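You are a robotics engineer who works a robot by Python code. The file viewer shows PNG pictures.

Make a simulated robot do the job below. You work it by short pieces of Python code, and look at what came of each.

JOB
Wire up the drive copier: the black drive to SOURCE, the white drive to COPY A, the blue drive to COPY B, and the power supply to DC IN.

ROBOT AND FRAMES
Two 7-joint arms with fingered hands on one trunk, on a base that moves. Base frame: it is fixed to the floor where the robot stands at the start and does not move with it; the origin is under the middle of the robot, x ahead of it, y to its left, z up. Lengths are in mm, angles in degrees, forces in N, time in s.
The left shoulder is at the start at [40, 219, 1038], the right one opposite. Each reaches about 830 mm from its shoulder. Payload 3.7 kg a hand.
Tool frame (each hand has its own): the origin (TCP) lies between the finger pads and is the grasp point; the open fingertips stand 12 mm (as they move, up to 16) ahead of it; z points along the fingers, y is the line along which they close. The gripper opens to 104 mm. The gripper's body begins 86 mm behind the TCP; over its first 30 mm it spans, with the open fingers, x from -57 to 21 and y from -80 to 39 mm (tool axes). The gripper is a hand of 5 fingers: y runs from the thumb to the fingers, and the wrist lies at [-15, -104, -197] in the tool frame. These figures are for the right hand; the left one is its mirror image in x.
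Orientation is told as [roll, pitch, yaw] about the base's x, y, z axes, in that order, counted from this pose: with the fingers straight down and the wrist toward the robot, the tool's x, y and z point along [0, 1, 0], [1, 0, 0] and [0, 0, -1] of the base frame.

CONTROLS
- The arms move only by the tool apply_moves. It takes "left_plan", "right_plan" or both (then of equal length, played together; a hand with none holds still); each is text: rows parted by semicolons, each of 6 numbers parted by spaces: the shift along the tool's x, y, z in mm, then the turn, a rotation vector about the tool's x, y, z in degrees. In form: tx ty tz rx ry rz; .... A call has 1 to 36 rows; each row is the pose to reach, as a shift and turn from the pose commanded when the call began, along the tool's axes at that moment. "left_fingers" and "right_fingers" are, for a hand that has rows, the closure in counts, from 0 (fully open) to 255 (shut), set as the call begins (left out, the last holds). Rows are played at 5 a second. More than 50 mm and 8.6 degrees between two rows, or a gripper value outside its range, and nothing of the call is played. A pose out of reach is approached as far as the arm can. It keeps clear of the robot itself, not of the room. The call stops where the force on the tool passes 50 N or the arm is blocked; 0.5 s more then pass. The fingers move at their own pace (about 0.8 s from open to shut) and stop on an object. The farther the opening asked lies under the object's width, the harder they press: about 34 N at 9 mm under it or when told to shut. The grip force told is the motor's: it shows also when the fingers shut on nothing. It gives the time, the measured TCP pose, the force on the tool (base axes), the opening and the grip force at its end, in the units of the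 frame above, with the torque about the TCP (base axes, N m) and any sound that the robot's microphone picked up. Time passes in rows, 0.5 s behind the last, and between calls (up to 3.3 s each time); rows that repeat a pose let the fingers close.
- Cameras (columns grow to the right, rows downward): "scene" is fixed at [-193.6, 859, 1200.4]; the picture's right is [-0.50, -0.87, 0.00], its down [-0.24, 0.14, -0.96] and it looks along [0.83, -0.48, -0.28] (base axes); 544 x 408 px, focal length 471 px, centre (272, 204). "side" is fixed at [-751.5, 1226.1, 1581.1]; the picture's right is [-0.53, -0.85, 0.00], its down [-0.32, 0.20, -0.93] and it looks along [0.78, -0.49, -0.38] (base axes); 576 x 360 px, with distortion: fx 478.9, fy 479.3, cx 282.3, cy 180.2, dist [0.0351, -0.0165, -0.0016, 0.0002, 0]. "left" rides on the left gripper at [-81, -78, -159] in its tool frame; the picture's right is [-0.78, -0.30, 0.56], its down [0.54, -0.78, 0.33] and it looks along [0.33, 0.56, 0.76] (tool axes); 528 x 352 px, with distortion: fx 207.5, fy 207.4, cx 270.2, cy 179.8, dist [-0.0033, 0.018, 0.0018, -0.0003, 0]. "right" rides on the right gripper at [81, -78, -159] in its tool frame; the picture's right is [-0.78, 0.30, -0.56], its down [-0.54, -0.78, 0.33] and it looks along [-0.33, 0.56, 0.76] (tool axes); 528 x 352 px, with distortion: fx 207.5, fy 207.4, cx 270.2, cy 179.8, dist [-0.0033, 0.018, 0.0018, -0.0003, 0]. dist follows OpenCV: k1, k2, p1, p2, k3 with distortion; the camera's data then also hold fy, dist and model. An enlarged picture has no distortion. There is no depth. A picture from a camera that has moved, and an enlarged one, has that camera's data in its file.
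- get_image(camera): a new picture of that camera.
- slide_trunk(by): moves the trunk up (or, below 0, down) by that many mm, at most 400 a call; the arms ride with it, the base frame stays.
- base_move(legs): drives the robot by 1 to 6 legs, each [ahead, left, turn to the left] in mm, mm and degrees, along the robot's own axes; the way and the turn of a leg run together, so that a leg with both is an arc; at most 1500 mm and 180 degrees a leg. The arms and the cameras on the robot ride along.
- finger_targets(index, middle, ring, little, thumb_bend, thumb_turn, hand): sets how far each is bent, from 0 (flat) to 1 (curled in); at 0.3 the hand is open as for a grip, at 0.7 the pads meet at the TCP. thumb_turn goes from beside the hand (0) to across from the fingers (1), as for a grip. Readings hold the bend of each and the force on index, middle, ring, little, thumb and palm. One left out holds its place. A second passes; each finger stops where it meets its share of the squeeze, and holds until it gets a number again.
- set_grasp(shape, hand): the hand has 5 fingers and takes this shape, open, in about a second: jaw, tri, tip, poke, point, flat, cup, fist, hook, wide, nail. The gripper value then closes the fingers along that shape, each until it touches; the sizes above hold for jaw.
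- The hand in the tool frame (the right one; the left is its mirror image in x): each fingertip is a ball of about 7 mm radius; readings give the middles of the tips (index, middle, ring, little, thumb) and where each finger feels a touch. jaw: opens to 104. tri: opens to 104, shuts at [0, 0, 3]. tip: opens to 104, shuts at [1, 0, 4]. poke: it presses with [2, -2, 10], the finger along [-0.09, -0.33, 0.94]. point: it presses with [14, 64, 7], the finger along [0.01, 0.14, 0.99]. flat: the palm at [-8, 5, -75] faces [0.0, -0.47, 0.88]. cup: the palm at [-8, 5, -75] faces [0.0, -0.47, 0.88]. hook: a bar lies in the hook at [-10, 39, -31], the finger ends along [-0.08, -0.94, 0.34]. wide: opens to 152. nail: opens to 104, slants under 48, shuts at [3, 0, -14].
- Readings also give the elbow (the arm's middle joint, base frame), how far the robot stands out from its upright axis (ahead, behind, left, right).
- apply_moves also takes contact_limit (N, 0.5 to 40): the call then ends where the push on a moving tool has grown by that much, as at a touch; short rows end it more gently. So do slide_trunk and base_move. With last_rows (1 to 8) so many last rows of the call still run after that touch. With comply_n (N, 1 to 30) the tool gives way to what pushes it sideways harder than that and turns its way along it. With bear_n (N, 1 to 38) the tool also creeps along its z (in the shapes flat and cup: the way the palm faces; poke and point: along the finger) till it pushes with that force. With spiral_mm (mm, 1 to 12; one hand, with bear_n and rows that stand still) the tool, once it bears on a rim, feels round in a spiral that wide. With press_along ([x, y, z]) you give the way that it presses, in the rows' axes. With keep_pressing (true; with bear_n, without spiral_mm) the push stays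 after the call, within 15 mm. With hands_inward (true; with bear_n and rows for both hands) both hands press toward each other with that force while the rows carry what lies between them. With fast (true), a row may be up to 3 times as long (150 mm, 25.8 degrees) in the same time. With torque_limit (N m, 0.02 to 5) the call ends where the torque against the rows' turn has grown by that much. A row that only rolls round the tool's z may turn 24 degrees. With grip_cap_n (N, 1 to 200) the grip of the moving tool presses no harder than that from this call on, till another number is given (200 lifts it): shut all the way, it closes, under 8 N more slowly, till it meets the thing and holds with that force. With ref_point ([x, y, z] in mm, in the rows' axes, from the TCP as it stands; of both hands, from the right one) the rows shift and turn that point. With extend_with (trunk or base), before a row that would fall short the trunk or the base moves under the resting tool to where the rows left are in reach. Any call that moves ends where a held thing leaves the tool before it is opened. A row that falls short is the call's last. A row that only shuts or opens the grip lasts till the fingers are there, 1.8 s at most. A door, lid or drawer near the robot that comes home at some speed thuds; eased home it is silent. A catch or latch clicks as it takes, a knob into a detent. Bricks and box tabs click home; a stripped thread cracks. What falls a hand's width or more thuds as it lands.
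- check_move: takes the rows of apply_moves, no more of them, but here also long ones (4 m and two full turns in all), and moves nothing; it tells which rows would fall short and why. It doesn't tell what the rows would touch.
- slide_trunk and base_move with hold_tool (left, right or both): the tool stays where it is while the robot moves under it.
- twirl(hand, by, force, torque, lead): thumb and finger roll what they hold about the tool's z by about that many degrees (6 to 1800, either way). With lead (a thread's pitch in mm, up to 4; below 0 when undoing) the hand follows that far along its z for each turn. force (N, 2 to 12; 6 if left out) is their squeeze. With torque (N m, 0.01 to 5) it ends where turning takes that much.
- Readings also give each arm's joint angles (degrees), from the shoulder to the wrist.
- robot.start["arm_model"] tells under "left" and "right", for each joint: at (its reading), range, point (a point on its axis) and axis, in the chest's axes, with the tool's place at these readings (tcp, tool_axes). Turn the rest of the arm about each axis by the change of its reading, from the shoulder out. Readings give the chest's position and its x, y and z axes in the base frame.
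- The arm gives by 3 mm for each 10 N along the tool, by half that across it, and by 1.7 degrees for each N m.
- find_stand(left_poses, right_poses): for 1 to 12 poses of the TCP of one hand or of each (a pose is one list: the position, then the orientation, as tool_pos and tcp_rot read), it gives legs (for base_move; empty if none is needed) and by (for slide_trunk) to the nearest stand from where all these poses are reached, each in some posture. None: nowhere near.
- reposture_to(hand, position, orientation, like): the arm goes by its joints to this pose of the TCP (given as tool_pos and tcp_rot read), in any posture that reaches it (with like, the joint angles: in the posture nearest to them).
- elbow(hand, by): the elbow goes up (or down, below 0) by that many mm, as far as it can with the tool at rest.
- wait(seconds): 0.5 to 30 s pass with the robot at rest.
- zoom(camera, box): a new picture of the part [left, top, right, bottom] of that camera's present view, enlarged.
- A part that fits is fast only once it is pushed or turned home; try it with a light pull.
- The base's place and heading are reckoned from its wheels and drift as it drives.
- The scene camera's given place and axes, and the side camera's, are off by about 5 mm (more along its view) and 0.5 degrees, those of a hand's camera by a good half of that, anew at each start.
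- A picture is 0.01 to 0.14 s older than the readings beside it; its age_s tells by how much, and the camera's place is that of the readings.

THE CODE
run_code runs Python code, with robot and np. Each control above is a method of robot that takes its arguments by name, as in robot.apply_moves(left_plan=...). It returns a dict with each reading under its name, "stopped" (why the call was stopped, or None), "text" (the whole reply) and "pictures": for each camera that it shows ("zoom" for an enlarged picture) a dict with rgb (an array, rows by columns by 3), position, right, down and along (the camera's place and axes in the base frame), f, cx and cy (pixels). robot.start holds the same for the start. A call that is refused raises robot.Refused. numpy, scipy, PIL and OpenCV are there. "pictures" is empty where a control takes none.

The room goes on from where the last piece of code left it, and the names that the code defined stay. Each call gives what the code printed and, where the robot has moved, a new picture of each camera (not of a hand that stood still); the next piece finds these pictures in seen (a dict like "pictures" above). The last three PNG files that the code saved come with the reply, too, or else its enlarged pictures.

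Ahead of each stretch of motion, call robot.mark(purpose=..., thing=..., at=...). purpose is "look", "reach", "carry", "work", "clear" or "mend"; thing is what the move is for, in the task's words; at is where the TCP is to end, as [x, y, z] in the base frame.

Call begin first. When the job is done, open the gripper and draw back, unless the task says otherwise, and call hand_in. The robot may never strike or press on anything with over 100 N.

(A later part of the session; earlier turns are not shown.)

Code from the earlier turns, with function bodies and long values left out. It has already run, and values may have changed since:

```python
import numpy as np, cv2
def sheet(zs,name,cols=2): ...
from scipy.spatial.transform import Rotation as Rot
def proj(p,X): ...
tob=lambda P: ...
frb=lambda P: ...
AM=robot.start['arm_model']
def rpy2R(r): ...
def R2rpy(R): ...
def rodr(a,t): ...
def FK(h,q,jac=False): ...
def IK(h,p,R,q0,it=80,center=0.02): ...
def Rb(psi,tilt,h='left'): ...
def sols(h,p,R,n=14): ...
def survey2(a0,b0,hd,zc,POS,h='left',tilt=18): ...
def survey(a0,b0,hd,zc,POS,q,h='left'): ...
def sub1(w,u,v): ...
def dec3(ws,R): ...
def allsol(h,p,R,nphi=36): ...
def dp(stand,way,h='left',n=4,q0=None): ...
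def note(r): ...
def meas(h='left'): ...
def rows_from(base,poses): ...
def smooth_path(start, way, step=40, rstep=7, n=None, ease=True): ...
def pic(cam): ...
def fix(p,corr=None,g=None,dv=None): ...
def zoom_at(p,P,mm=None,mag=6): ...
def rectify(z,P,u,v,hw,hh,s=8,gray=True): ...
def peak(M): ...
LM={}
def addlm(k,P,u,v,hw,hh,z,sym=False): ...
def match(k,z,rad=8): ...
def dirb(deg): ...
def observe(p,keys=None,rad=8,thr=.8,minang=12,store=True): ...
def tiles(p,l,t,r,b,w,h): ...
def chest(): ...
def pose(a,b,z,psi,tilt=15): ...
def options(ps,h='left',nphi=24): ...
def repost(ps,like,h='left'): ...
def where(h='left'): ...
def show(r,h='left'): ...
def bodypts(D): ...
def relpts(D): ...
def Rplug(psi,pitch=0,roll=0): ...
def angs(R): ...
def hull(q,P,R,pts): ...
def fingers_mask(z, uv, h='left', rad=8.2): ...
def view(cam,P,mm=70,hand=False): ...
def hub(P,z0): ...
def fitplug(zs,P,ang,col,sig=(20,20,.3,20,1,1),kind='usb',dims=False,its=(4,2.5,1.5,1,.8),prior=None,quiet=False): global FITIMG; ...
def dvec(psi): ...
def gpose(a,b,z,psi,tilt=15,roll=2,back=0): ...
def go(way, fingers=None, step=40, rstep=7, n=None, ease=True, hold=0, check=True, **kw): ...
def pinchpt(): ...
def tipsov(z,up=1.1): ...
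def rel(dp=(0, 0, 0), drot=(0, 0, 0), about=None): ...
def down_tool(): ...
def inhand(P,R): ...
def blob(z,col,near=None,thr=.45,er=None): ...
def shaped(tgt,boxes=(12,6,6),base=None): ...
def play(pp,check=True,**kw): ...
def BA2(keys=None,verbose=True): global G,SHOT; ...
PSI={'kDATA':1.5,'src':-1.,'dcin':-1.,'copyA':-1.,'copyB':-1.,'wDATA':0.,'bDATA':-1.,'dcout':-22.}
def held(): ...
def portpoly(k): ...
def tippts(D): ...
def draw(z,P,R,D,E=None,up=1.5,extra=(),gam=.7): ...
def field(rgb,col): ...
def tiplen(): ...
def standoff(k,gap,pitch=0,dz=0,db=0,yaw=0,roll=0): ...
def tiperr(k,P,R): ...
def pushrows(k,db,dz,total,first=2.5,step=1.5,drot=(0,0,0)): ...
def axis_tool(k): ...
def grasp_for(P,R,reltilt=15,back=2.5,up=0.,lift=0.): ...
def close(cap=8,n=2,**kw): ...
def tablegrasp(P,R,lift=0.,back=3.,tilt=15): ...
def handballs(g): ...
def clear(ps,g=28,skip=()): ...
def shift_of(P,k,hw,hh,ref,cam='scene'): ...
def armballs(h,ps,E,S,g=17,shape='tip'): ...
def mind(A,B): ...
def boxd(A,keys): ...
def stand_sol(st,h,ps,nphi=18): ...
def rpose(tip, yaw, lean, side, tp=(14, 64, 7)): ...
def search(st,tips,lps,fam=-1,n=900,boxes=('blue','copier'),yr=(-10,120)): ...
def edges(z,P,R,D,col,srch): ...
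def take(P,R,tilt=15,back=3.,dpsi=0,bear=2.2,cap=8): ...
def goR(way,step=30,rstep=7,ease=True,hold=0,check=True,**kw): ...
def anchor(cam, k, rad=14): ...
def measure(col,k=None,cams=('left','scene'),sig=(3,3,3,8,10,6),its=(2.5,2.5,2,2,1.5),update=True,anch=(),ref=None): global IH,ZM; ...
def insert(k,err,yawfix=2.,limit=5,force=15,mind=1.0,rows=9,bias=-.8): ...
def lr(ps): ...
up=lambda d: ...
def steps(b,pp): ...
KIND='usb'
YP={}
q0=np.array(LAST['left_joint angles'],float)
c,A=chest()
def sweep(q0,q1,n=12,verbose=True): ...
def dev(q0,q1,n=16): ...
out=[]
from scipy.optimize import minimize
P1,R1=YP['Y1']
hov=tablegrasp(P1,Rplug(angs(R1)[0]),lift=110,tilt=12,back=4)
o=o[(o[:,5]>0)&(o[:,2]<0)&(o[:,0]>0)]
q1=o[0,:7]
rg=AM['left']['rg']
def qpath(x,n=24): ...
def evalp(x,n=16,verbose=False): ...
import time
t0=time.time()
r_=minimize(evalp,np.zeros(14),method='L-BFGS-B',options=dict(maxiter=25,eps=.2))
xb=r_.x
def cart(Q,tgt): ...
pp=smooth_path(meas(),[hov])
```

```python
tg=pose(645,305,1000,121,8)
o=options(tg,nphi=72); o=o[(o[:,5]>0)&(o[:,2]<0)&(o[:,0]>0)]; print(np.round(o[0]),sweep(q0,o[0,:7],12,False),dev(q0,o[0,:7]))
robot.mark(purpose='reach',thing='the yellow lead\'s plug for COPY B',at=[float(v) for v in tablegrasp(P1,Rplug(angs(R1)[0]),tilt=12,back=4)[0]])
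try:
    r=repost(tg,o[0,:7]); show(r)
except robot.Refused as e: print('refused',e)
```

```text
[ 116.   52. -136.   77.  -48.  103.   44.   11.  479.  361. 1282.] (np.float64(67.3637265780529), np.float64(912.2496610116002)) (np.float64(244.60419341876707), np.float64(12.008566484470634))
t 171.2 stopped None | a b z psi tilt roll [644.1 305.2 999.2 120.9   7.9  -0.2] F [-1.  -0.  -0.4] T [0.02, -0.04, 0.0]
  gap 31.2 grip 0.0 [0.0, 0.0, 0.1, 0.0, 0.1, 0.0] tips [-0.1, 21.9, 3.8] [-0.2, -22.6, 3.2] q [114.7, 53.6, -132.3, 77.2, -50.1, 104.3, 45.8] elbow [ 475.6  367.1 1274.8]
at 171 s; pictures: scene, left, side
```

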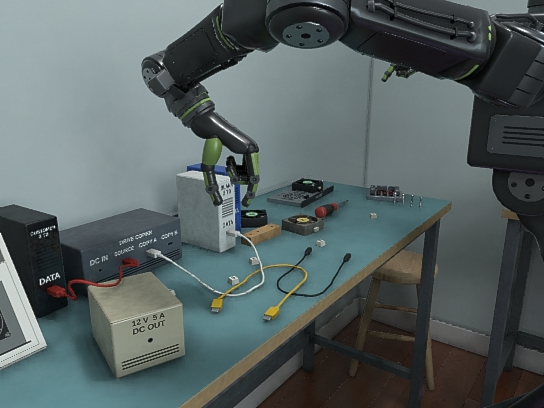

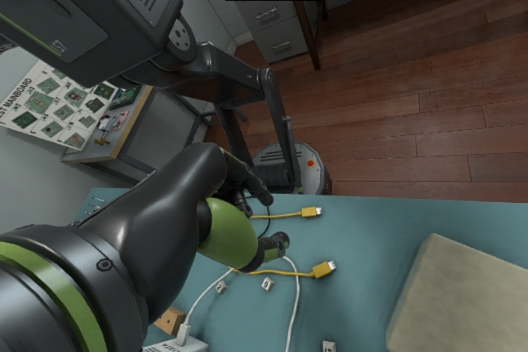

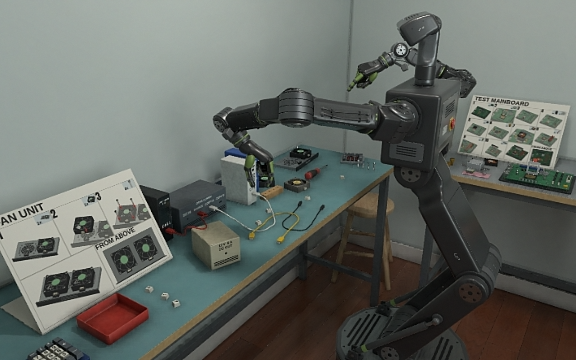

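```python
ims=[]
for nm in ('Y1','Y2'):
    P,R=YP[nm]; zs=[view('left',P,70),view('scene',P,70)]; zs[1]['off']=1.5
    P,R,D=fitplug(zs,P,[angs(R)[0],0,0],'yellow',sig=(20,20,.3,20,2,1),its=(4,2.5,1.5,1,.8)); YP[nm]=(P,R); ims+=FITIMG[:1]
for nm in ('Y1','Y2'):
    P,R=YP[nm]; ims.append(view('scene',P+R[:,0]*17,32))
sheet(ims,'a.png')
P1,R1=YP['Y1']; g=tablegrasp(P1,Rplug(angs(R1)[0]),tilt=12,back=3.5); print(clear(g,31))
print(observe(pic('left'),store=False))
```

```text
plug [679.28, 309.36, 805.39, 122.77, -1.29, -0.67] sd [0.05, 0.11, 0.29, 0.16, 0.71, 0.74] n [100, 97] off [-1.7, 0.1]
plug [585.61, 277.86, 805.09, 101.95, -1.99, 0.19] sd [0.09, 0.13, 0.29, 0.21, 0.55, 0.87] n [102, 92] off [-1.3, 0.2]
{}
{'wDATA': (0.6, np.float64(2.1), np.float64(1.4)), 'key6': (0.91, np.float64(1.1), np.float64(1.6)), 'key2': (0.94, np.float64(0.8), np.float64(1.7)), 'key9': (0.27, np.float64(-3.2), np.float64(-5.5)), 'key8': (0.06, np.float64(5.8), np.float64(-6.9)), 'h1': (0.98, np.float64(0.3), np.float64(2.1)), 'h4': (0.34, np.float64(-4.2), np.float64(7.5)), 'fanU': (0.52, np.float64(1.3), np.float64(3.2))}
at 171 s; pictures: a.png
```

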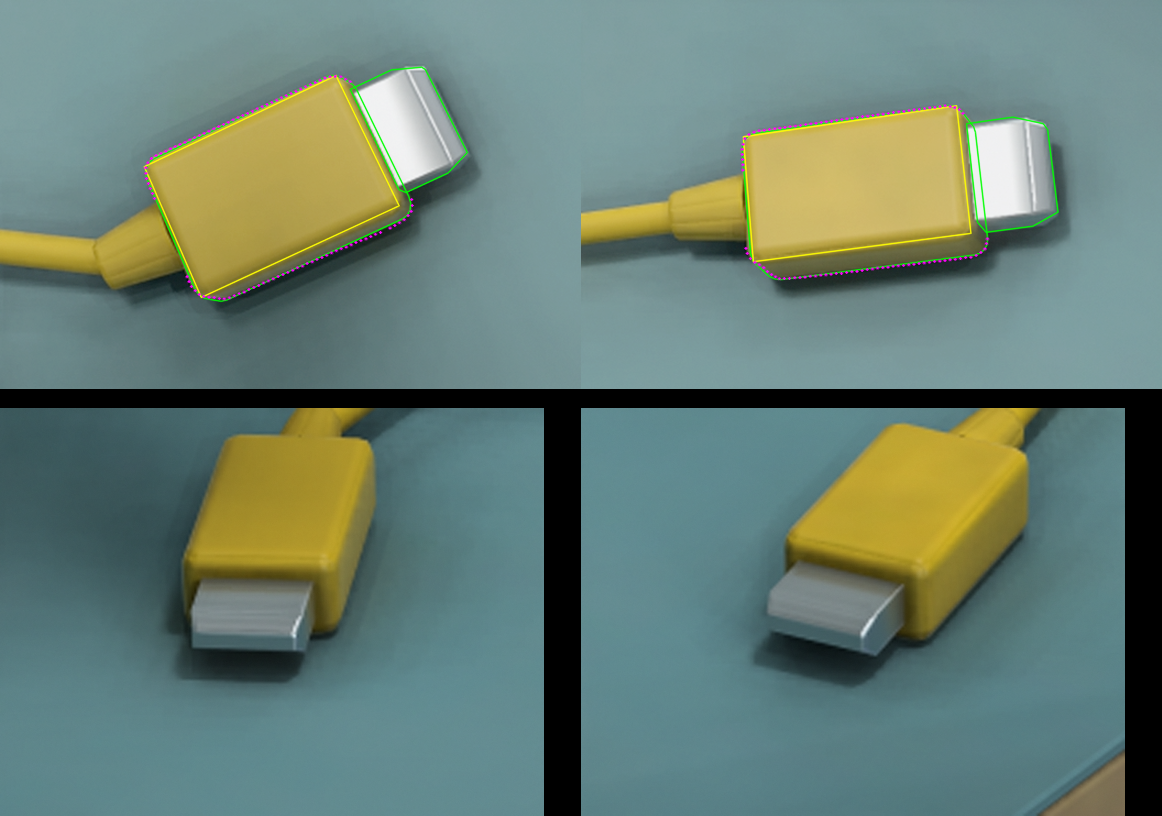

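```python
Rr=Rplug(angs(R1)[0])
r=go([tablegrasp(P1,Rr,lift=70,tilt=12,back=3.5),tablegrasp(P1,Rr,lift=15,tilt=12,back=3.5)],step=32,hold=1)
zs=[view('left',P1,60,True),view('scene',P1,70,True)]; zs[1]['off']=1.5
P1,R1,D=fitplug(zs,P1,[angs(R1)[0],0,0],'yellow',sig=(20,20,.3,20,2,1),its=(3,2.5,1.5,1,.8)); sheet(FITIMG,'a.png'); print(pinchpt())
```

```text
t 173.1 stopped None | a b z psi tilt roll [681.  303.1 827.8 123.1  12.1   0.7] F [-0.2 -0.   0.1] T [-0.0, -0.01, 0.01]
  gap 31.2 grip 0.0 [0.1, 0.0, 0.0, 0.0, 0.0, 0.1] tips [-0.1, 21.5, 4.3] [-0.2, -22.6, 3.2] q [83.3, 38.7, -123.8, 48.8, -54.1, 95.9, 36.5] elbow [ 544.   308.  1163.1]
  >> ["left joints allow a turn about the tool's z of: [230.0, -110.0]"]
plug [679.03, 309.11, 805.57, 124.69, 3.28, 0.65] sd [0.12, 0.16, 0.29, 0.29, 0.71, 0.9] n [64, 86] off [-1.7, -0.4]
(array([662.4, 292.2, 823.9]), array([699.4, 316.2, 824.4]))
at 173 s; pictures: scene, left, side, a.png
```

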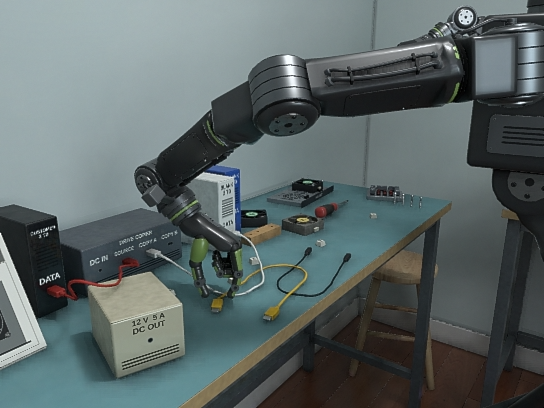

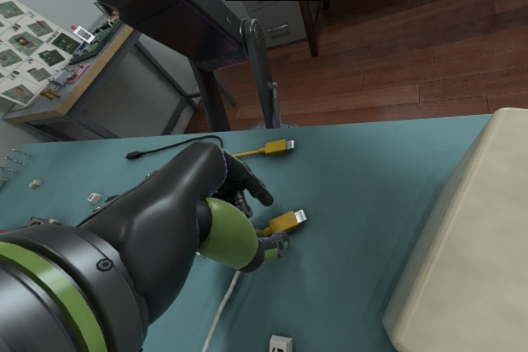

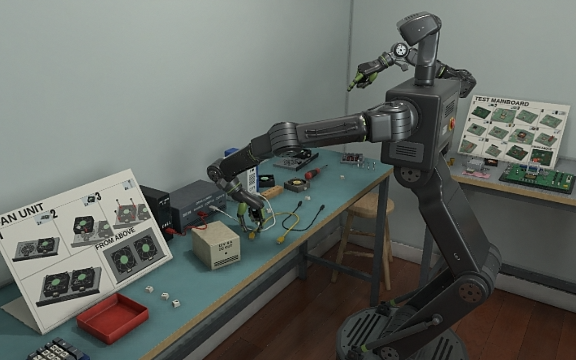

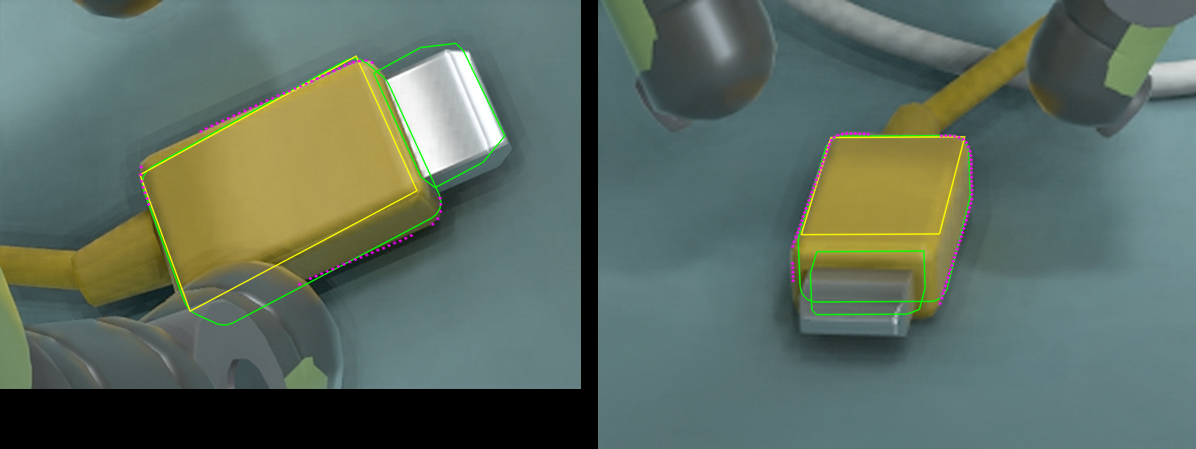

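```python
zs=[view('left',P1,70,True)]
P1,R1,D=fitplug(zs,frb([679.3,308.6,805.0]),[122.7,-1.5,0],'yellow',sig=(3,3,1,2,.5,.5),its=(4,4,3,2.5,1.5,1,.8)); sheet(FITIMG,'a.png')
```

```text
plug [678.79, 308.93, 804.66, 125.64, -1.5, 0.03] sd [0.2, 0.35, 0.79, 0.45, 0.49, 0.5] n [57] off []
at 173 s; pictures: a.png
```

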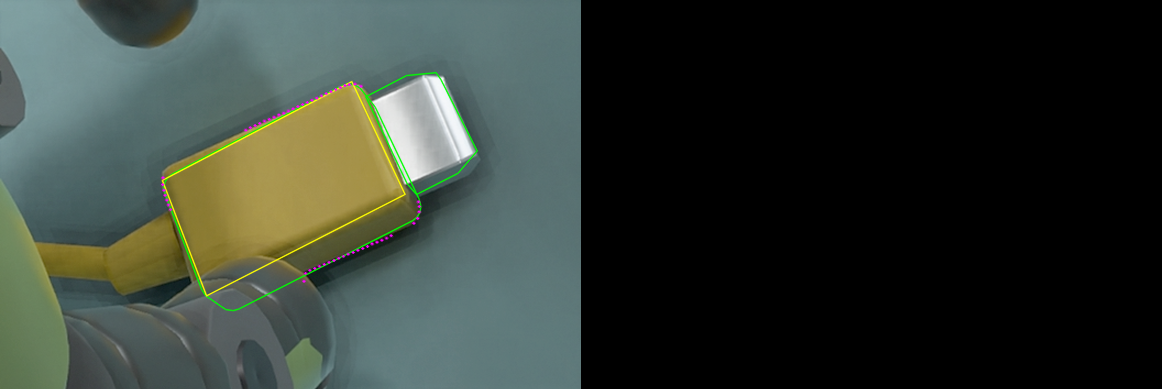

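```python
P1=frb([679.0,308.8,805.0]); R1=Rplug(122.8,-1.5,0)
r=take(P1,R1,tilt=12,back=3.5,bear=2.5,cap=8)
IH=inhand(P1,R1); print(IH[0])
sheet([view('left',P1,70),view('scene',P1,70)],'a.png')
```

```text
t 174.9 stopped stopped in row 6 (left hand): the force on the tool changed by as much as was asked; the commanded pose now lies on the row's line, as far along as the tool got | a b z psi tilt roll [679.  306.4 810.8 122.5  12.2   0.2] F [-0.1 -0.4 -0.3] T [-0.03, -0.02, -0.02]
  gap 24.7 grip 9.2 [3.4, 0.0, 0.0, 0.0, 3.5, 0.0] tips [-1.2, 13.2, 2.7] [-0.8, -14.9, 2.7] q [81.4, 38.2, -123.7, 47.9, -54.8, 94.2, 35.7] elbow [ 543.2  305.3 1158.3]
  >> ["left joints allow a turn about the tool's z of: [230.0, -110.0]", "stopped in row 6 (left hand): the force on the tool changed by as much as was asked; the commanded pose now lies on the row's line, as far along as the tool got"]
(array([667. , 300.8, 808.5]), array([690.9, 315.5, 808.3]))
t 176.0 stopped stopped in row 3 (left hand): the held thing left the tool; the commanded pose is now the measured one | a b z psi tilt roll [679.2 305.7 812.7 122.5  12.2   0.2] F [-1.8  0.   2.8] T [0.01, -0.04, -0.02]
  gap 28.4 grip 0.1 [0.0, 0.0, 0.0, 0.1, 2.0, 0.1] tips [-0.1, 21.8, 4.4] [-0.1, -23.2, 3.2] q [81.4, 38.1, -123.6, 47.9, -54.8, 94.3, 35.8] elbow [ 543.4  306.5 1156.5]
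  >> ["left joints allow a turn about the tool's z of: [230.0, -110.0]", 'stopped in row 3 (left hand): the held thing left the tool; the commanded pose is now the measured one']
(array([660.3, 294.8, 808.5]), array([698.4, 318.8, 809.5]))
t 177.7 stopped None | a b z psi tilt roll [679.6 305.8 812.9 122.6  12.2   0.1] F [-0.2  1.1  0.5] T [-0.03, -0.04, -0.03]
  gap 10.0 grip 3.5 [4.6, 0.1, 0.0, 0.0, 5.3, 0.0] tips [-1.2, 11.1, 4.4] [-0.1, -17.4, 2.3] q [81.5, 38.1, -123.6, 47.8, -54.8, 94.3, 35.8] elbow [ 543.4  306.5 1156.5]
  >> ["left joints allow a turn about the tool's z of: [230.0, -110.0]"]
(array([669.1, 301.6, 808.9]), array([694. , 315.7, 810.6])) ['left_touch: [[-0.5, 6.5, 3.7], -, -, -, [1.0, -12.5, 5.0]]']
[-1.1 -1.1  8.3]
at 178 s; pictures: scene, left, side, a.png
```

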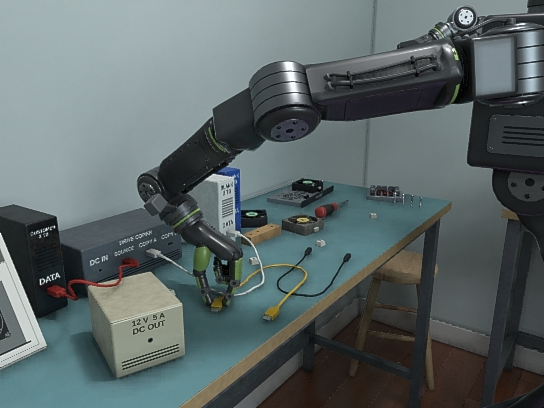

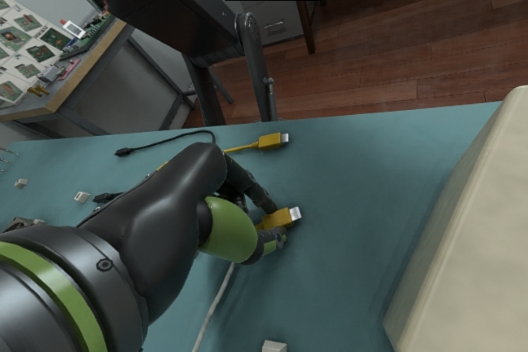

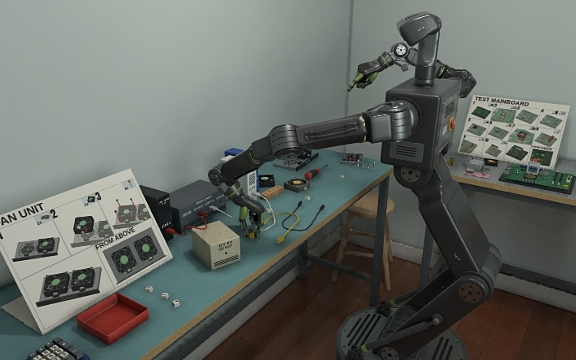

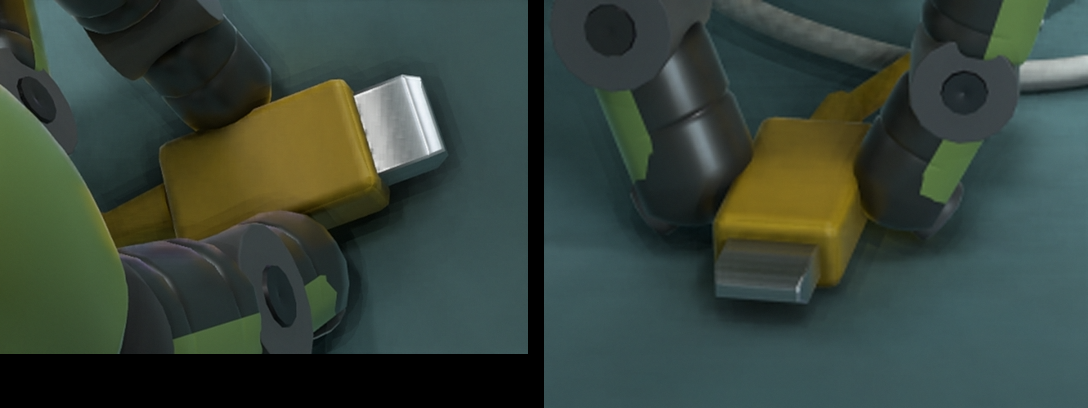

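```python
zs=[view('left',P1,60,True),view('scene',P1,60,True),view('side',P1,60,True)]; zs[1]['off']=1.5; zs[2]['off']=2
Pq,Rq,D=fitplug(zs,frb([681.3,309,805.0]),[120,-1,0],'yellow',sig=(3,3,1,6,3,4),its=(4,3,2.5,1.5,1,.8)); sheet(FITIMG,'a.png'); print(inhand(Pq,Rq)[0])
print(r['text'])
```

```text
plug [679.41, 310.34, 805.56, 122.91, -3.99, -0.64] sd [0.17, 0.33, 0.67, 0.33, 0.69, 1.41] n [41, 44, 46] off [-1.3, -0.4, -1.1, -0.2]
[-2.3 -2.3  8. ]
time: 177.7
left_tool_pos: [499.4, 553.2, 812.9]
left_tcp_rot: [-12.2, -0.1, -123.7]
left_contact_force: [-0.6, 0.9, 0.5]
left_mean force: [0.4, 1.15, 1.96]
left_torque: [-0.01, -0.05, -0.03]
left_finger_gap: 10.0
left_finger_force: 3.5
left_shape: tip
left_bend: [0.66, 0.97, 0.99, 0.99, 0.64, 1.0]
left_finger forces: [4.6, 0.1, 0.0, 0.0, 5.3, 0.0]
left_fingertips: [[-1.2, 11.1, 4.4], [8.9, -4.2, -52.8], [24.9, -7.1, -60.6], [35.7, -8.2, -66.2], [-0.1, -17.4, 2.3]]
left_touch: [[-0.5, 6.5, 3.7], -, -, -, [1.0, -12.5, 5.0]]
left_joint angles: [81.5, 38.1, -123.6, 47.8, -54.8, 94.3, 35.8]
left_elbow: [374.4, 499.1, 1156.5]
right_tool_pos: [794.7, -150.3, 1161.5]
right_tcp_rot: [-21.6, -12.6, 81.7]
right_contact_force: [-1.1, -0.2, 0.5]
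right_mean force: [0.0, 0.15, 0.09]
right_torque: [-0.02, 0.01, -0.01]
right_finger_gap: 96.1
right_finger_force: 0.1
right_shape: point
right_bend: [0.29, 1.0, 1.0, 1.0, 0.99, 0.87]
right_finger forces: [0.0, 0.0, 0.1, 0.0, 0.0, 0.0]
right_fingertips: [[14.3, 62.0, 0.0], [-9.3, -7.6, -57.2], [-25.0, -9.6, -63.3], [-37.4, -10.5, -67.4], [17.8, 31.2, -27.7]]
right_joint angles: [110.1, 100.4, -81.5, 121.2, 112.0, -63.1, -37.4]
right_elbow: [526.7, -469.1, 1193.4]
left joints allow a turn about the tool's z of: [230.0, -110.0]
trunk travel left (down, up): [-441.0, 30.0]
robot x, y, heading: [290.5, 8.9, 26.2]
stands out: [600.0, 314.0, 476.0, 597.0]
chest position: [291.6, 8.5, 1203.9]
chest axes: [[0.897, 0.442, -0.0015], [-0.442, 0.897, 0.0006], [0.0016, 0.0002, 1.0]]
at 178 s; pictures: a.png
```

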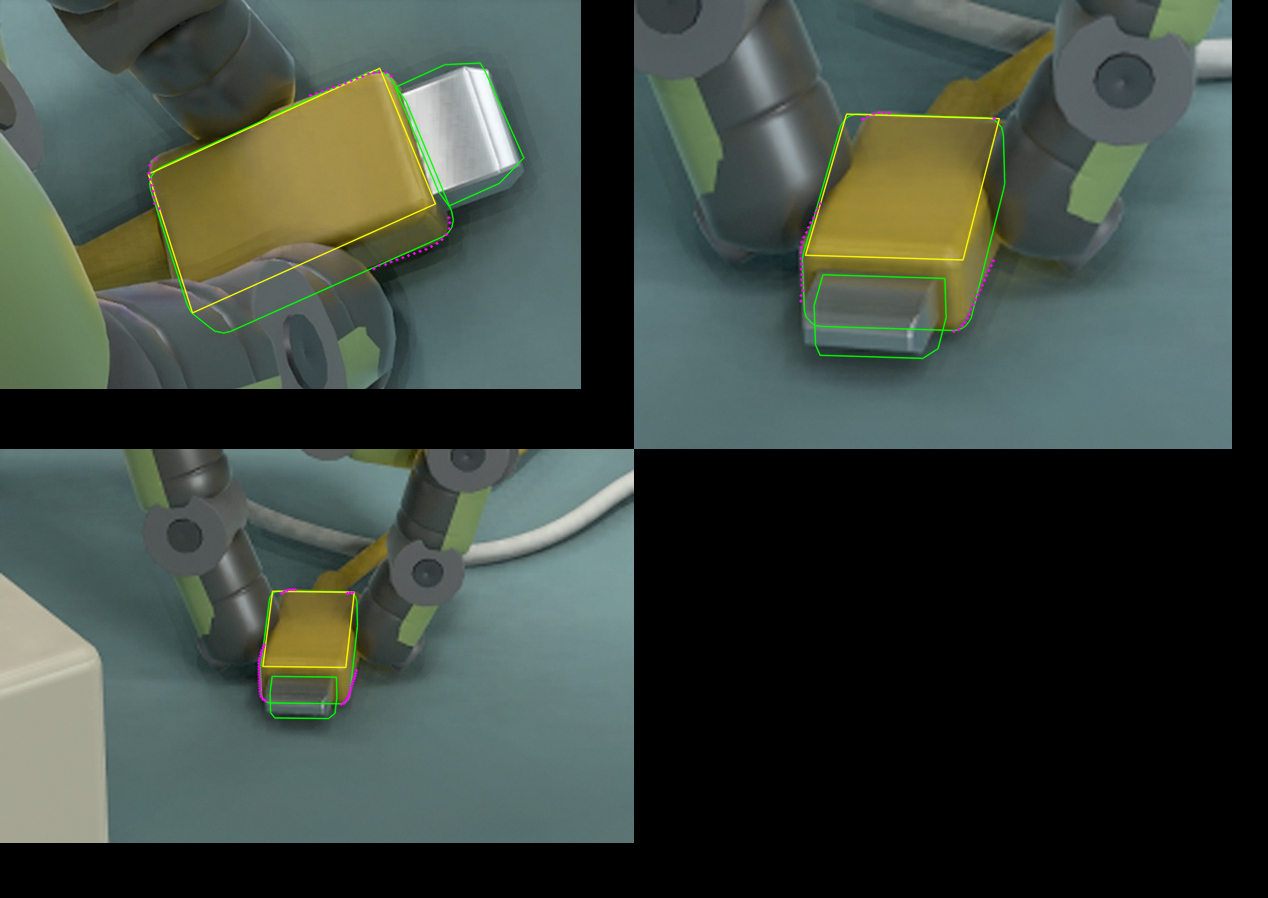

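```python
r=play([rel((0,0,-1.5)),rel((0,0,-2.6)),rel((0,0,-2.6))],check=False,left_fingers=255,grip_cap_n=3); print(pinchpt(),[l for l in r['text'].split('\n') if l.startswith('left_touch')])
```

```text
t 178.6 stopped None | a b z psi tilt roll [680.5 305.1 812.7 122.7  12.   -0.1] F [1.2 0.2 6.5] T [0.07, -0.14, -0.02]
  gap 9.9 grip 3.7 [4.2, 0.0, 0.0, 0.0, 10.7, 0.1] tips [-1.2, 11.1, 4.4] [-0.9, -17.5, 3.4] q [81.4, 38.1, -123.5, 47.7, -54.8, 94.2, 35.8] elbow [ 543.4  306.5 1156.5]
  >> ["left joints allow a turn about the tool's z of: [230.0, -110.0]"]
(array([670.1, 300.9, 808.6]), array([694.4, 315.9, 809.6])) ['left_touch: [[-0.1, 5.9, 4.2], -, -, -, [2.2, -15.6, 9.5]]']
at 179 s; pictures: scene, side
```

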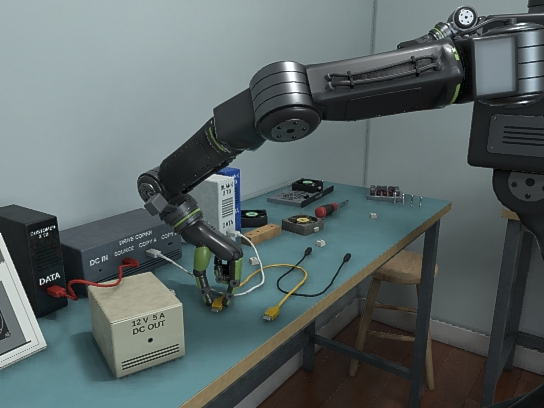

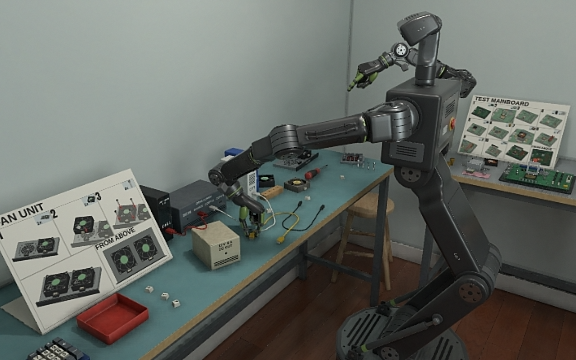

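```python
Pq=frb([679.9,309.3,805.4]); Rq=Rplug(122,-1.5,0); IH=inhand(Pq,Rq); print(IH[0])
robot.mark(purpose='carry',thing='the yellow lead\'s plug to COPY B',at=[float(v) for v in standoff('copyB',10)[0]])
r=play([rel((0,0,-1.5)),rel((0,0,-.5)),rel((0,0,1)),rel((.5,-1.5,5)),rel((1.5,-4,13)),rel((3,-7,22))],left_fingers=255,grip_cap_n=24); print(pinchpt(),[l for l in r['text'].split('\n') if l.startswith('left_touch')])
P,R=measure('yellow',cams=('left','scene','side'))
```

```text
[-2.3 -1.7  7.9]
t 180.3 stopped None | a b z psi tilt roll [680.9 297.6 831.3 122.6  12.1   0.2] F [ 0.7 -0.4  0.4] T [-0.0, -0.01, 0.03]
  gap 8.9 grip 11.1 [11.0, 0.1, 0.1, 0.0, 11.1, 0.0] tips [-2.1, 10.0, 3.1] [0.6, -16.3, 2.9] q [84.2, 39.3, -123.2, 51.5, -55.0, 95.3, 38.4] elbow [ 544.8  310.1 1169.2]
  >> ["left joints allow a turn about the tool's z of: [230.0, -110.0]"]
(array([671.1, 294.5, 828.7]), array([694.7, 306.4, 828.3])) ['left_touch: [[-1.1, 5.9, 4.2], -, -, -, [-0.8, -10.9, 3.7]]']
plug [682.03, 303.45, 825.17, 121.36, -4.8, 0.5] sd [0.14, 0.25, 0.44, 0.36, 0.89, 2.22] n [50, 45, 50] off [-0.8, 0.1, -0.7, 0.3]
inhand [-3.  -4.1  6.9] was [-2.3 -1.7  7.9] turned [-0.5 -3.4  0.2]
at 180 s; pictures: scene, left, side, a.png
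```

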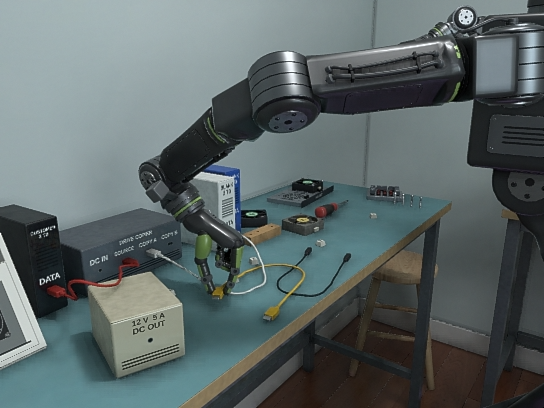

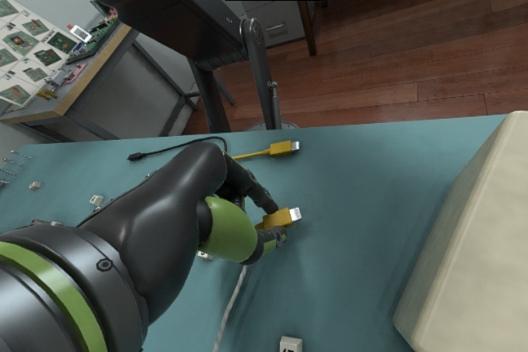

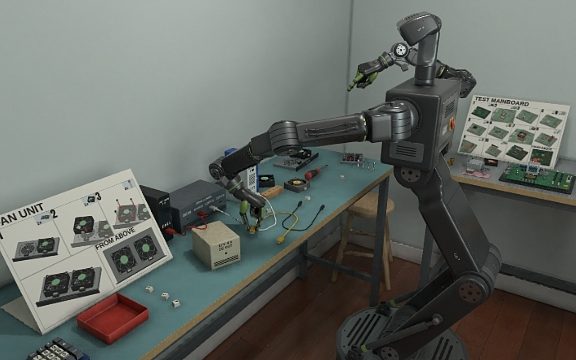

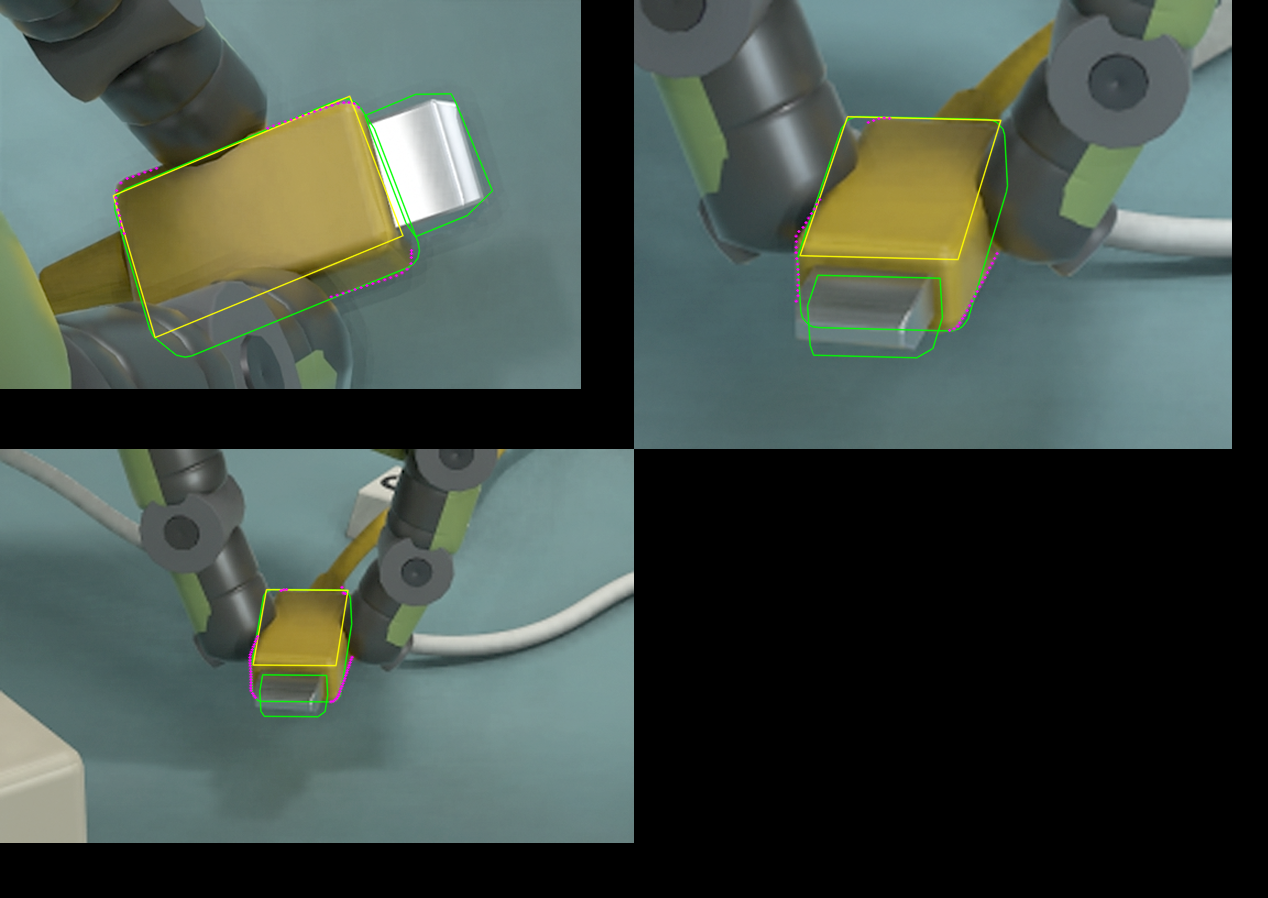

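```python
IH=(np.array([-2.6,-3.2,7.3]),meas()[1].T@Rplug(119.5,-1.5,0))
def plugpose(a,b,z,psi,pitch=0,roll=0):
    Rt=Rplug(psi,pitch,roll)@IH[1].T; return frb([a,b,z])-Rt@IH[0],Rt
way=[plugpose(693,283,868,105),plugpose(722,262,900,78),plugpose(765,245,903,45),plugpose(815,228,882,12),standoff('copyB',22,dz=8),standoff('copyB',11)]
for w in way: print(np.round(tob(w[0])),clear(w,12))
pp=smooth_path(meas(),way,step=16,rstep=5.5); print(len(pp)); print(robot.check_move(left_plan=rows_from(meas(),pp))['text'])
```

```text
[691. 278. 874.] {}
[718. 258. 906.] {}
[760. 244. 909.] {}
[810. 230. 888.] {}
[840. 225. 860.] {}
[851. 225. 852.] {'wrist-white': 13.4}
25
every row is in reach
left fingertips at the last pose, as now bent (base frame): [[688.0, 558.0, 849.0], [671.0, 537.0, 908.0], [656.0, 527.0, 911.0], [645.0, 521.0, 912.0], [698.0, 534.0, 849.0]]
at 180 s; pictures: scene, side
```

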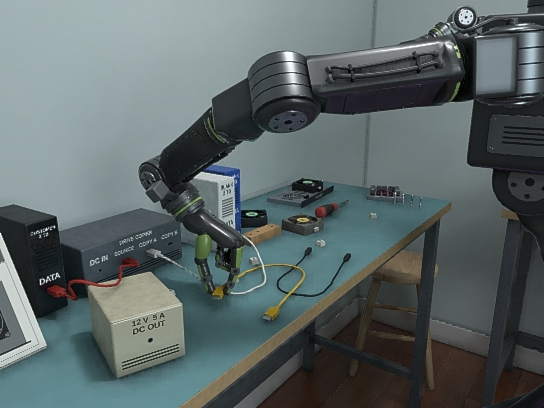

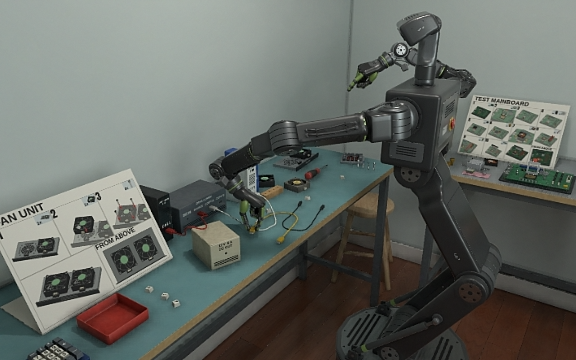

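```python
r=play(pp+[pp[-1]],check=False); print(pinchpt())
P,R=measure('yellow','copyB',cams=('left','scene'),anch=('left','scene'))
```

```text
t 186.0 stopped None | a b z psi tilt roll [851.  224.3 852.3   2.3  13.8   0.3] F [ 0.1 -0.8  0.6] T [0.04, -0.02, 0.05]
  gap 9.5 grip 11.3 [11.4, 0.1, 0.0, 0.0, 11.4, 0.0] tips [-0.2, 10.1, 3.5] [-1.7, -16.0, 2.8] q [89.6, 27.7, -123.1, 71.2, -115.1, 78.7, -31.3] elbow [ 580.5  255.6 1189.7]
  >> ["left joints allow a turn about the tool's z of: [80.0, -60.0]"]
(array([851.6, 234.4, 849. ]), array([854. , 208.4, 849.9]))
left port match 0.11 [-13.2  12.9] shift [-0.8 -6.2 -2.7]
scene port match 0.39 [-12.9  -7.3] shift [-7.5 -6.4 -3.7]
plug [854.88, 224.12, 846.15, -0.61, -0.43, -6.49] sd [0.17, 0.16, 0.36, 0.4, 0.78, 1.66] n [40, 58] off [-0.5, -0.1]
inhand [-2.3 -0.3  6.9] was [-2.6 -3.2  7.3] turned [ 0.2 -0.6 -6.7]
tip vs port (ahead,left,up,yaw,pitch,roll) [-11.07, 2.56, 0.75, 0.39, -0.43, -6.49]
at 186 s; pictures: scene, left, side, a.png
```

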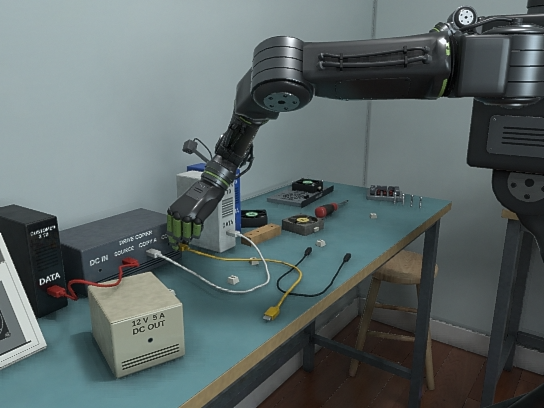

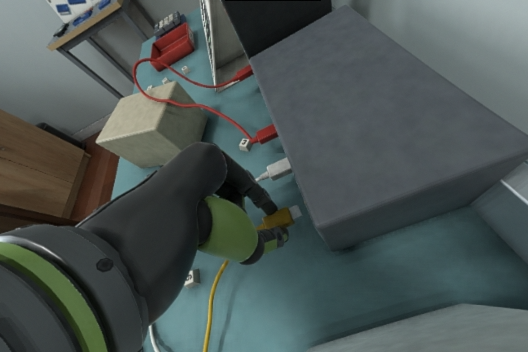

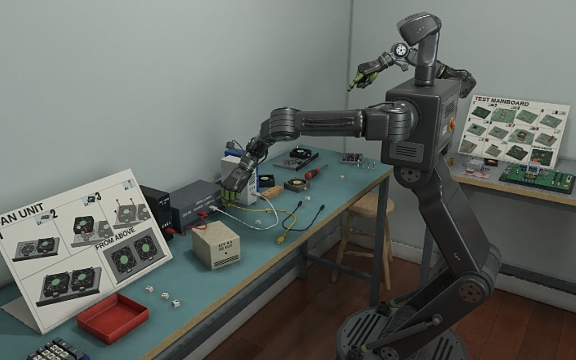

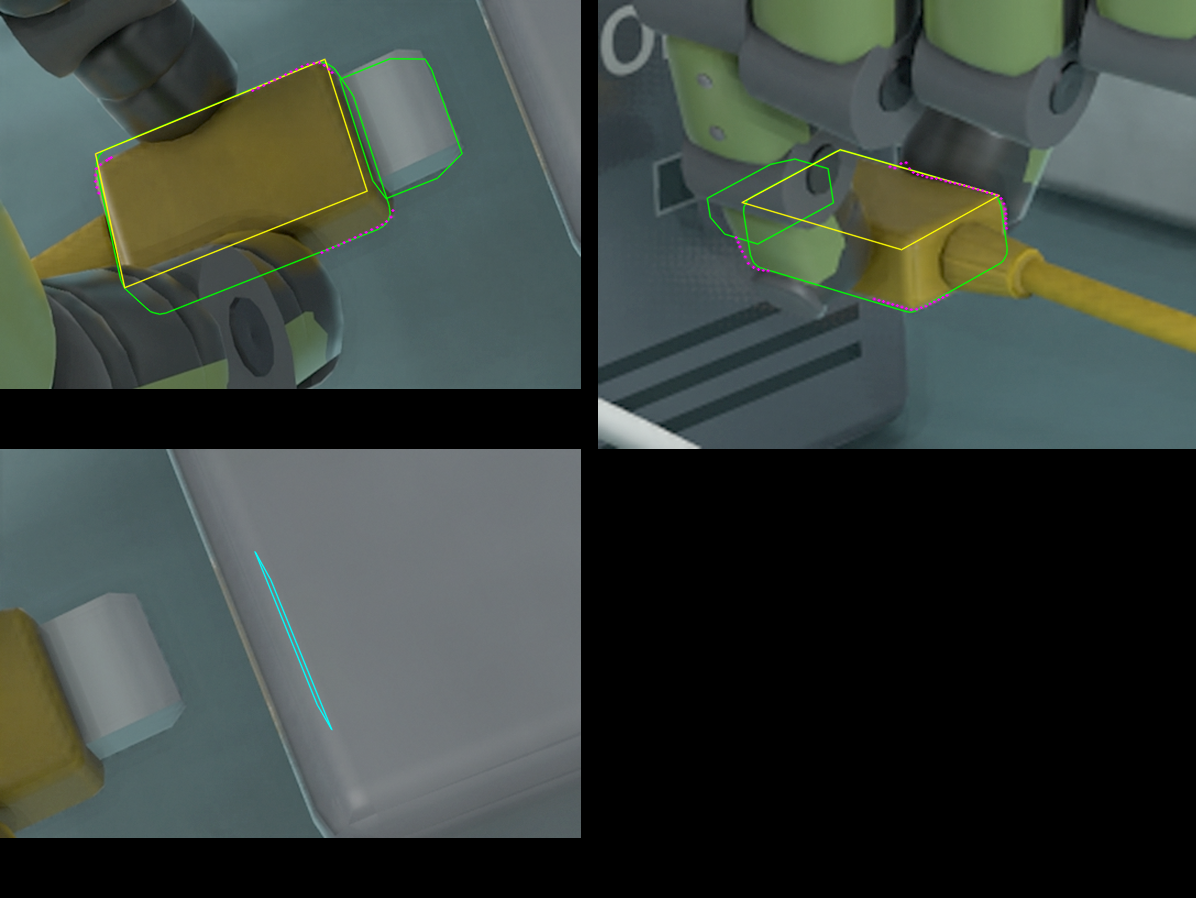

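```python
for k,col in (('copyA','white'),('source','red')):
    if k not in LM: print(list(LM)); continue
    Pk=LM[k]['P']-dirb(PSI[k])*13.8; print(k,tob(Pk))
    zs=[view('left',Pk,60)]
    fitplug(zs,Pk,[PSI[k],0,0],col,sig=(4,4,.05,3,.3,.3)); im=FITIMG[0]
    zs=[view('scene',Pk,60)]
    fitplug(zs,Pk,[PSI[k],0,0],col,sig=(4,4,.05,3,.3,.3)); 
    if k=='copyA': ims=[im,FITIMG[0]]
print(observe(pic('left'),store=False))
sheet(ims,'b.png')
Ph,Rh=held()
zl=view('left',Ph+Rh[:,0]*5,50,True); zc=view('scene',Ph+Rh[:,0]*8,65,True)
sheet([draw(zl,None,None,None,up=2,gam=.6),draw(zc,None,None,None,up=2,extra=[portpoly('copyB')],gam=.6)],'a.png',1)
```

```text
copyA [875.8 278.3 845.2]
plug [874.56, 278.17, 845.23, -4.07, 0.01, -0.04] sd [0.15, 0.29, 0.05, 1.34, 0.3, 0.3] n [49] off []
plug [875.8, 278.61, 845.24, -8.45, 0.12, -0.02] sd [0.29, 0.2, 0.05, 0.86, 0.29, 0.29] n [85] off []
['copyB', 'copyA', 'src', 'dcin', 'kDATA', 'wDATA', 'dcout', 'bDATA', 'key6', 'key2', 'key9', 'key8', 'h1', 'h4', 'fanU', 'key3', 'key5']
{'key6': (0.36, np.float64(1.0), np.float64(-2.1)), 'key3': (0.96, np.float64(0.0), np.float64(1.1)), 'key5': (0.37, np.float64(-4.2), np.float64(-5.0))}
at 186 s; pictures: b.png, a.png
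```

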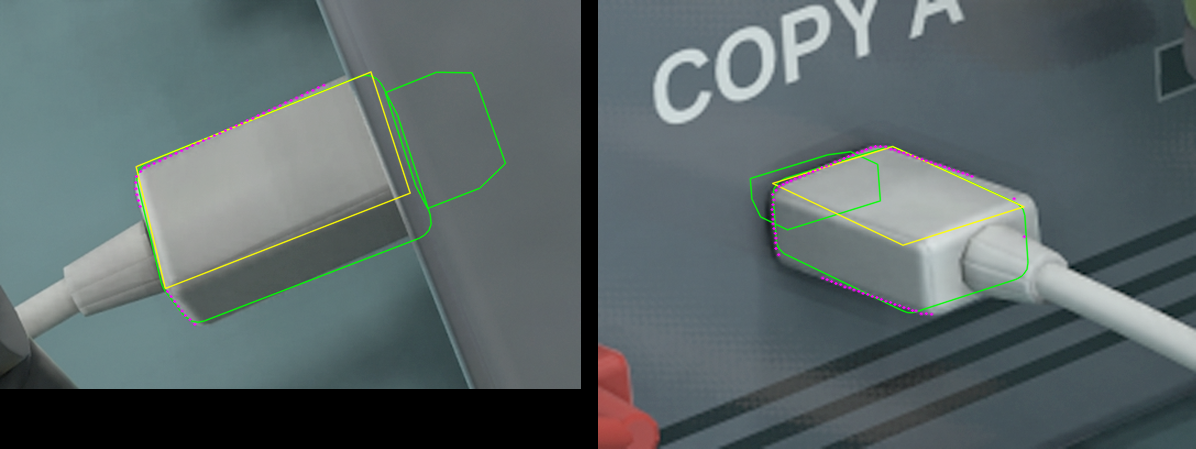

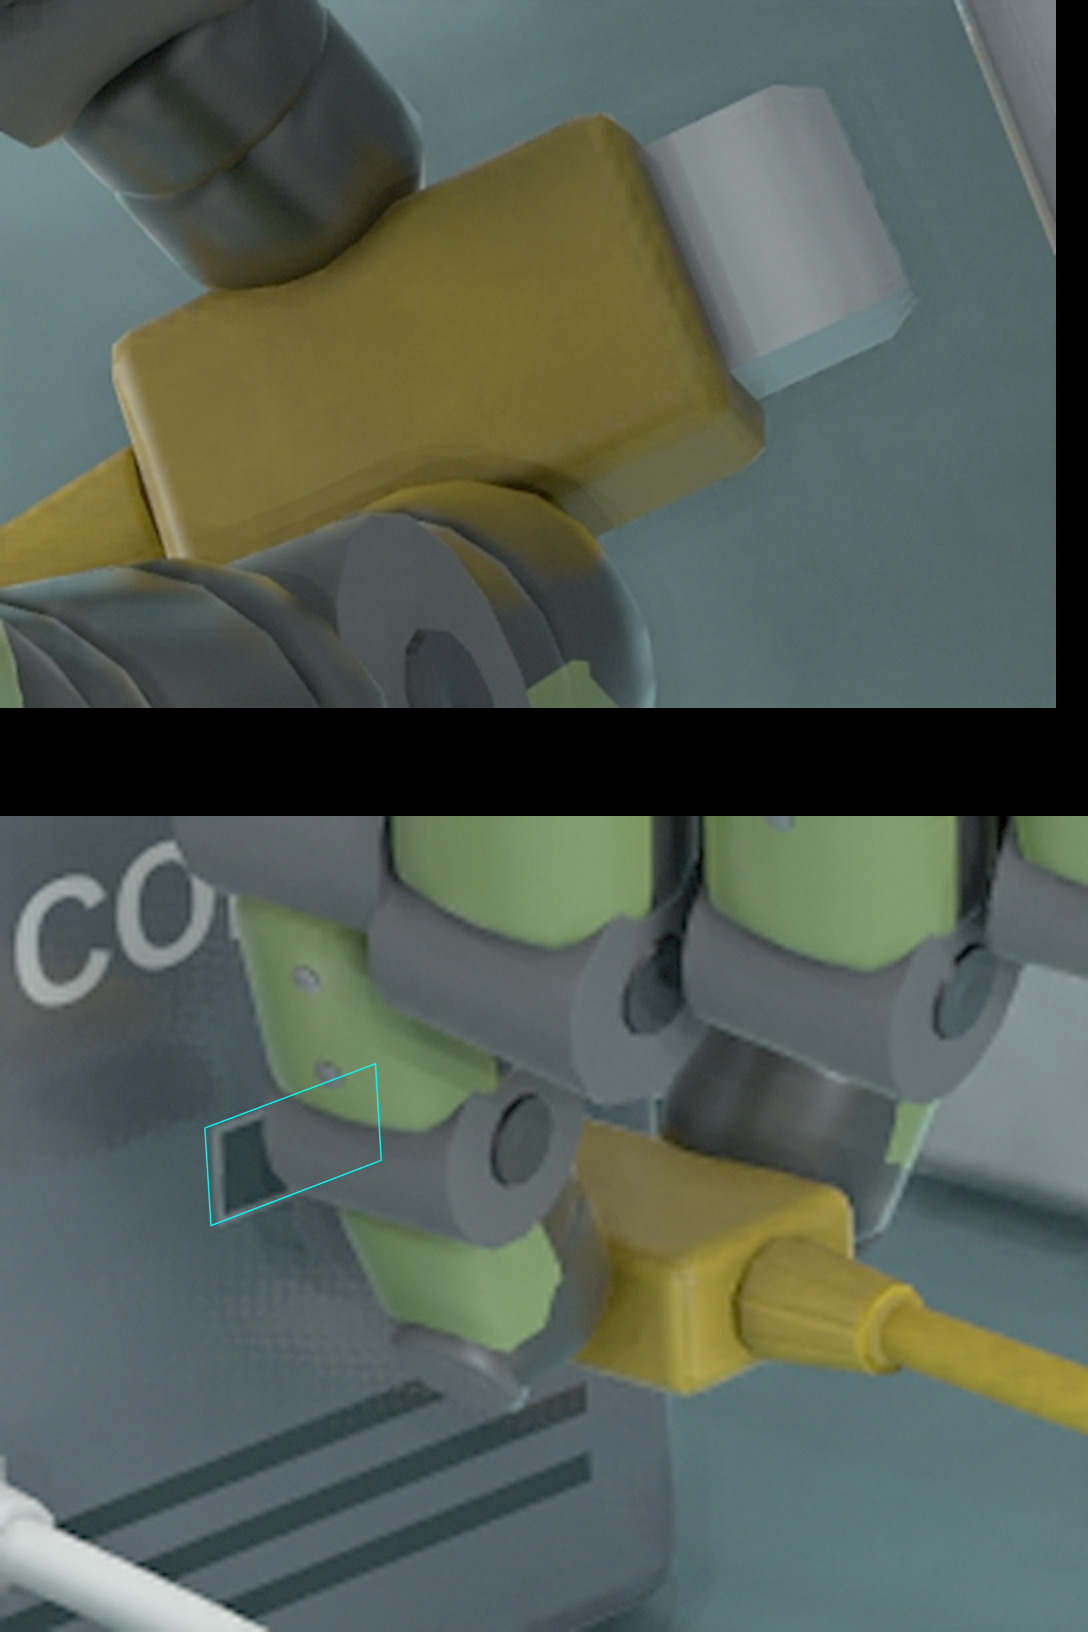

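```python
def fitpts(zs,pts,P,ang,col,sig=(3,3,3,8,10,6),its=(2,1.5,1.2,1),w=.15,mask=None,kind=None):
    # pts: list of (picture, u, v, model point)
    def prior(P,R):
        out=[]
        for z,u,v,m in pts:
            q=fix(z); sc=q['f']/np.linalg.norm(P-q['position']); out+=list((proj(q,P+R@np.array(m))[0]-[u,v])/sc/w)
        return np.array(out)
    return fitplug(zs,P,ang,col,sig=sig,its=its,prior=prior,kind=kind or KIND)
def yfield(z):
    a=cv2.GaussianBlur(z['rgb'].astype(np.float32),(0,0),1.2); R_,G_,B_=a[...,0],a[...,1],a[...,2]
    return np.clip((np.minimum(R_-B_,(R_-G_)*4+20))/(R_+G_+B_+30)*4,-.1,1)
x0=13.8;h2=lambda x,y:((x+.5)/2-.5,(y+.5)/2-.5)
pts=[(zl,*h2(773,86),(x0+5.6,6.1,2.25)),(zl,*h2(824,88),(x0+8.9,5.1,1.25)),(zl,*h2(908,289),(x0+8.9,-5.1,1.25)),(zl,*h2(918,301),(x0+8.9,-5.1,-1.25)),(zl,*h2(892,337),(x0+5.6,-6.1,-2.25)),(zl,*h2(731,372),(x0,-6.1,2.25))]
zc[('m','yellow')]=yfield(zc); zc['off']=.3; zc['gmin']=.04
P,R,D=fitpts([zl,zc],pts,Ph,angs(Rh)*[1,1,0],'yellow',w=.25)
print(tiperr('copyB',P,R),inhand(P,R)[0]); sheet(FITIMG,'a.png')
for z,u,v,m in pts: print(np.round(proj(fix(z),P+R@np.array(m))[0]-[u,v],1))
```

```text
plug [855.06, 224.02, 846.11, 0.5, -0.57, -1.33] sd [0.12, 0.13, 0.29, 0.39, 0.63, 1.43] n [41, 48] off [-0.2, -0.1]
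[-10.89, 2.91, 0.66, 1.5, -0.57, -1.33] [-2.5 -0.4  7. ]
[-9.4  6.7]
[3.6 4.9]
[-0.5 -0.4]
[0.8 2.8]
[-12.9  11.8]
[-1.  2.]
at 186 s; pictures: a.png
```

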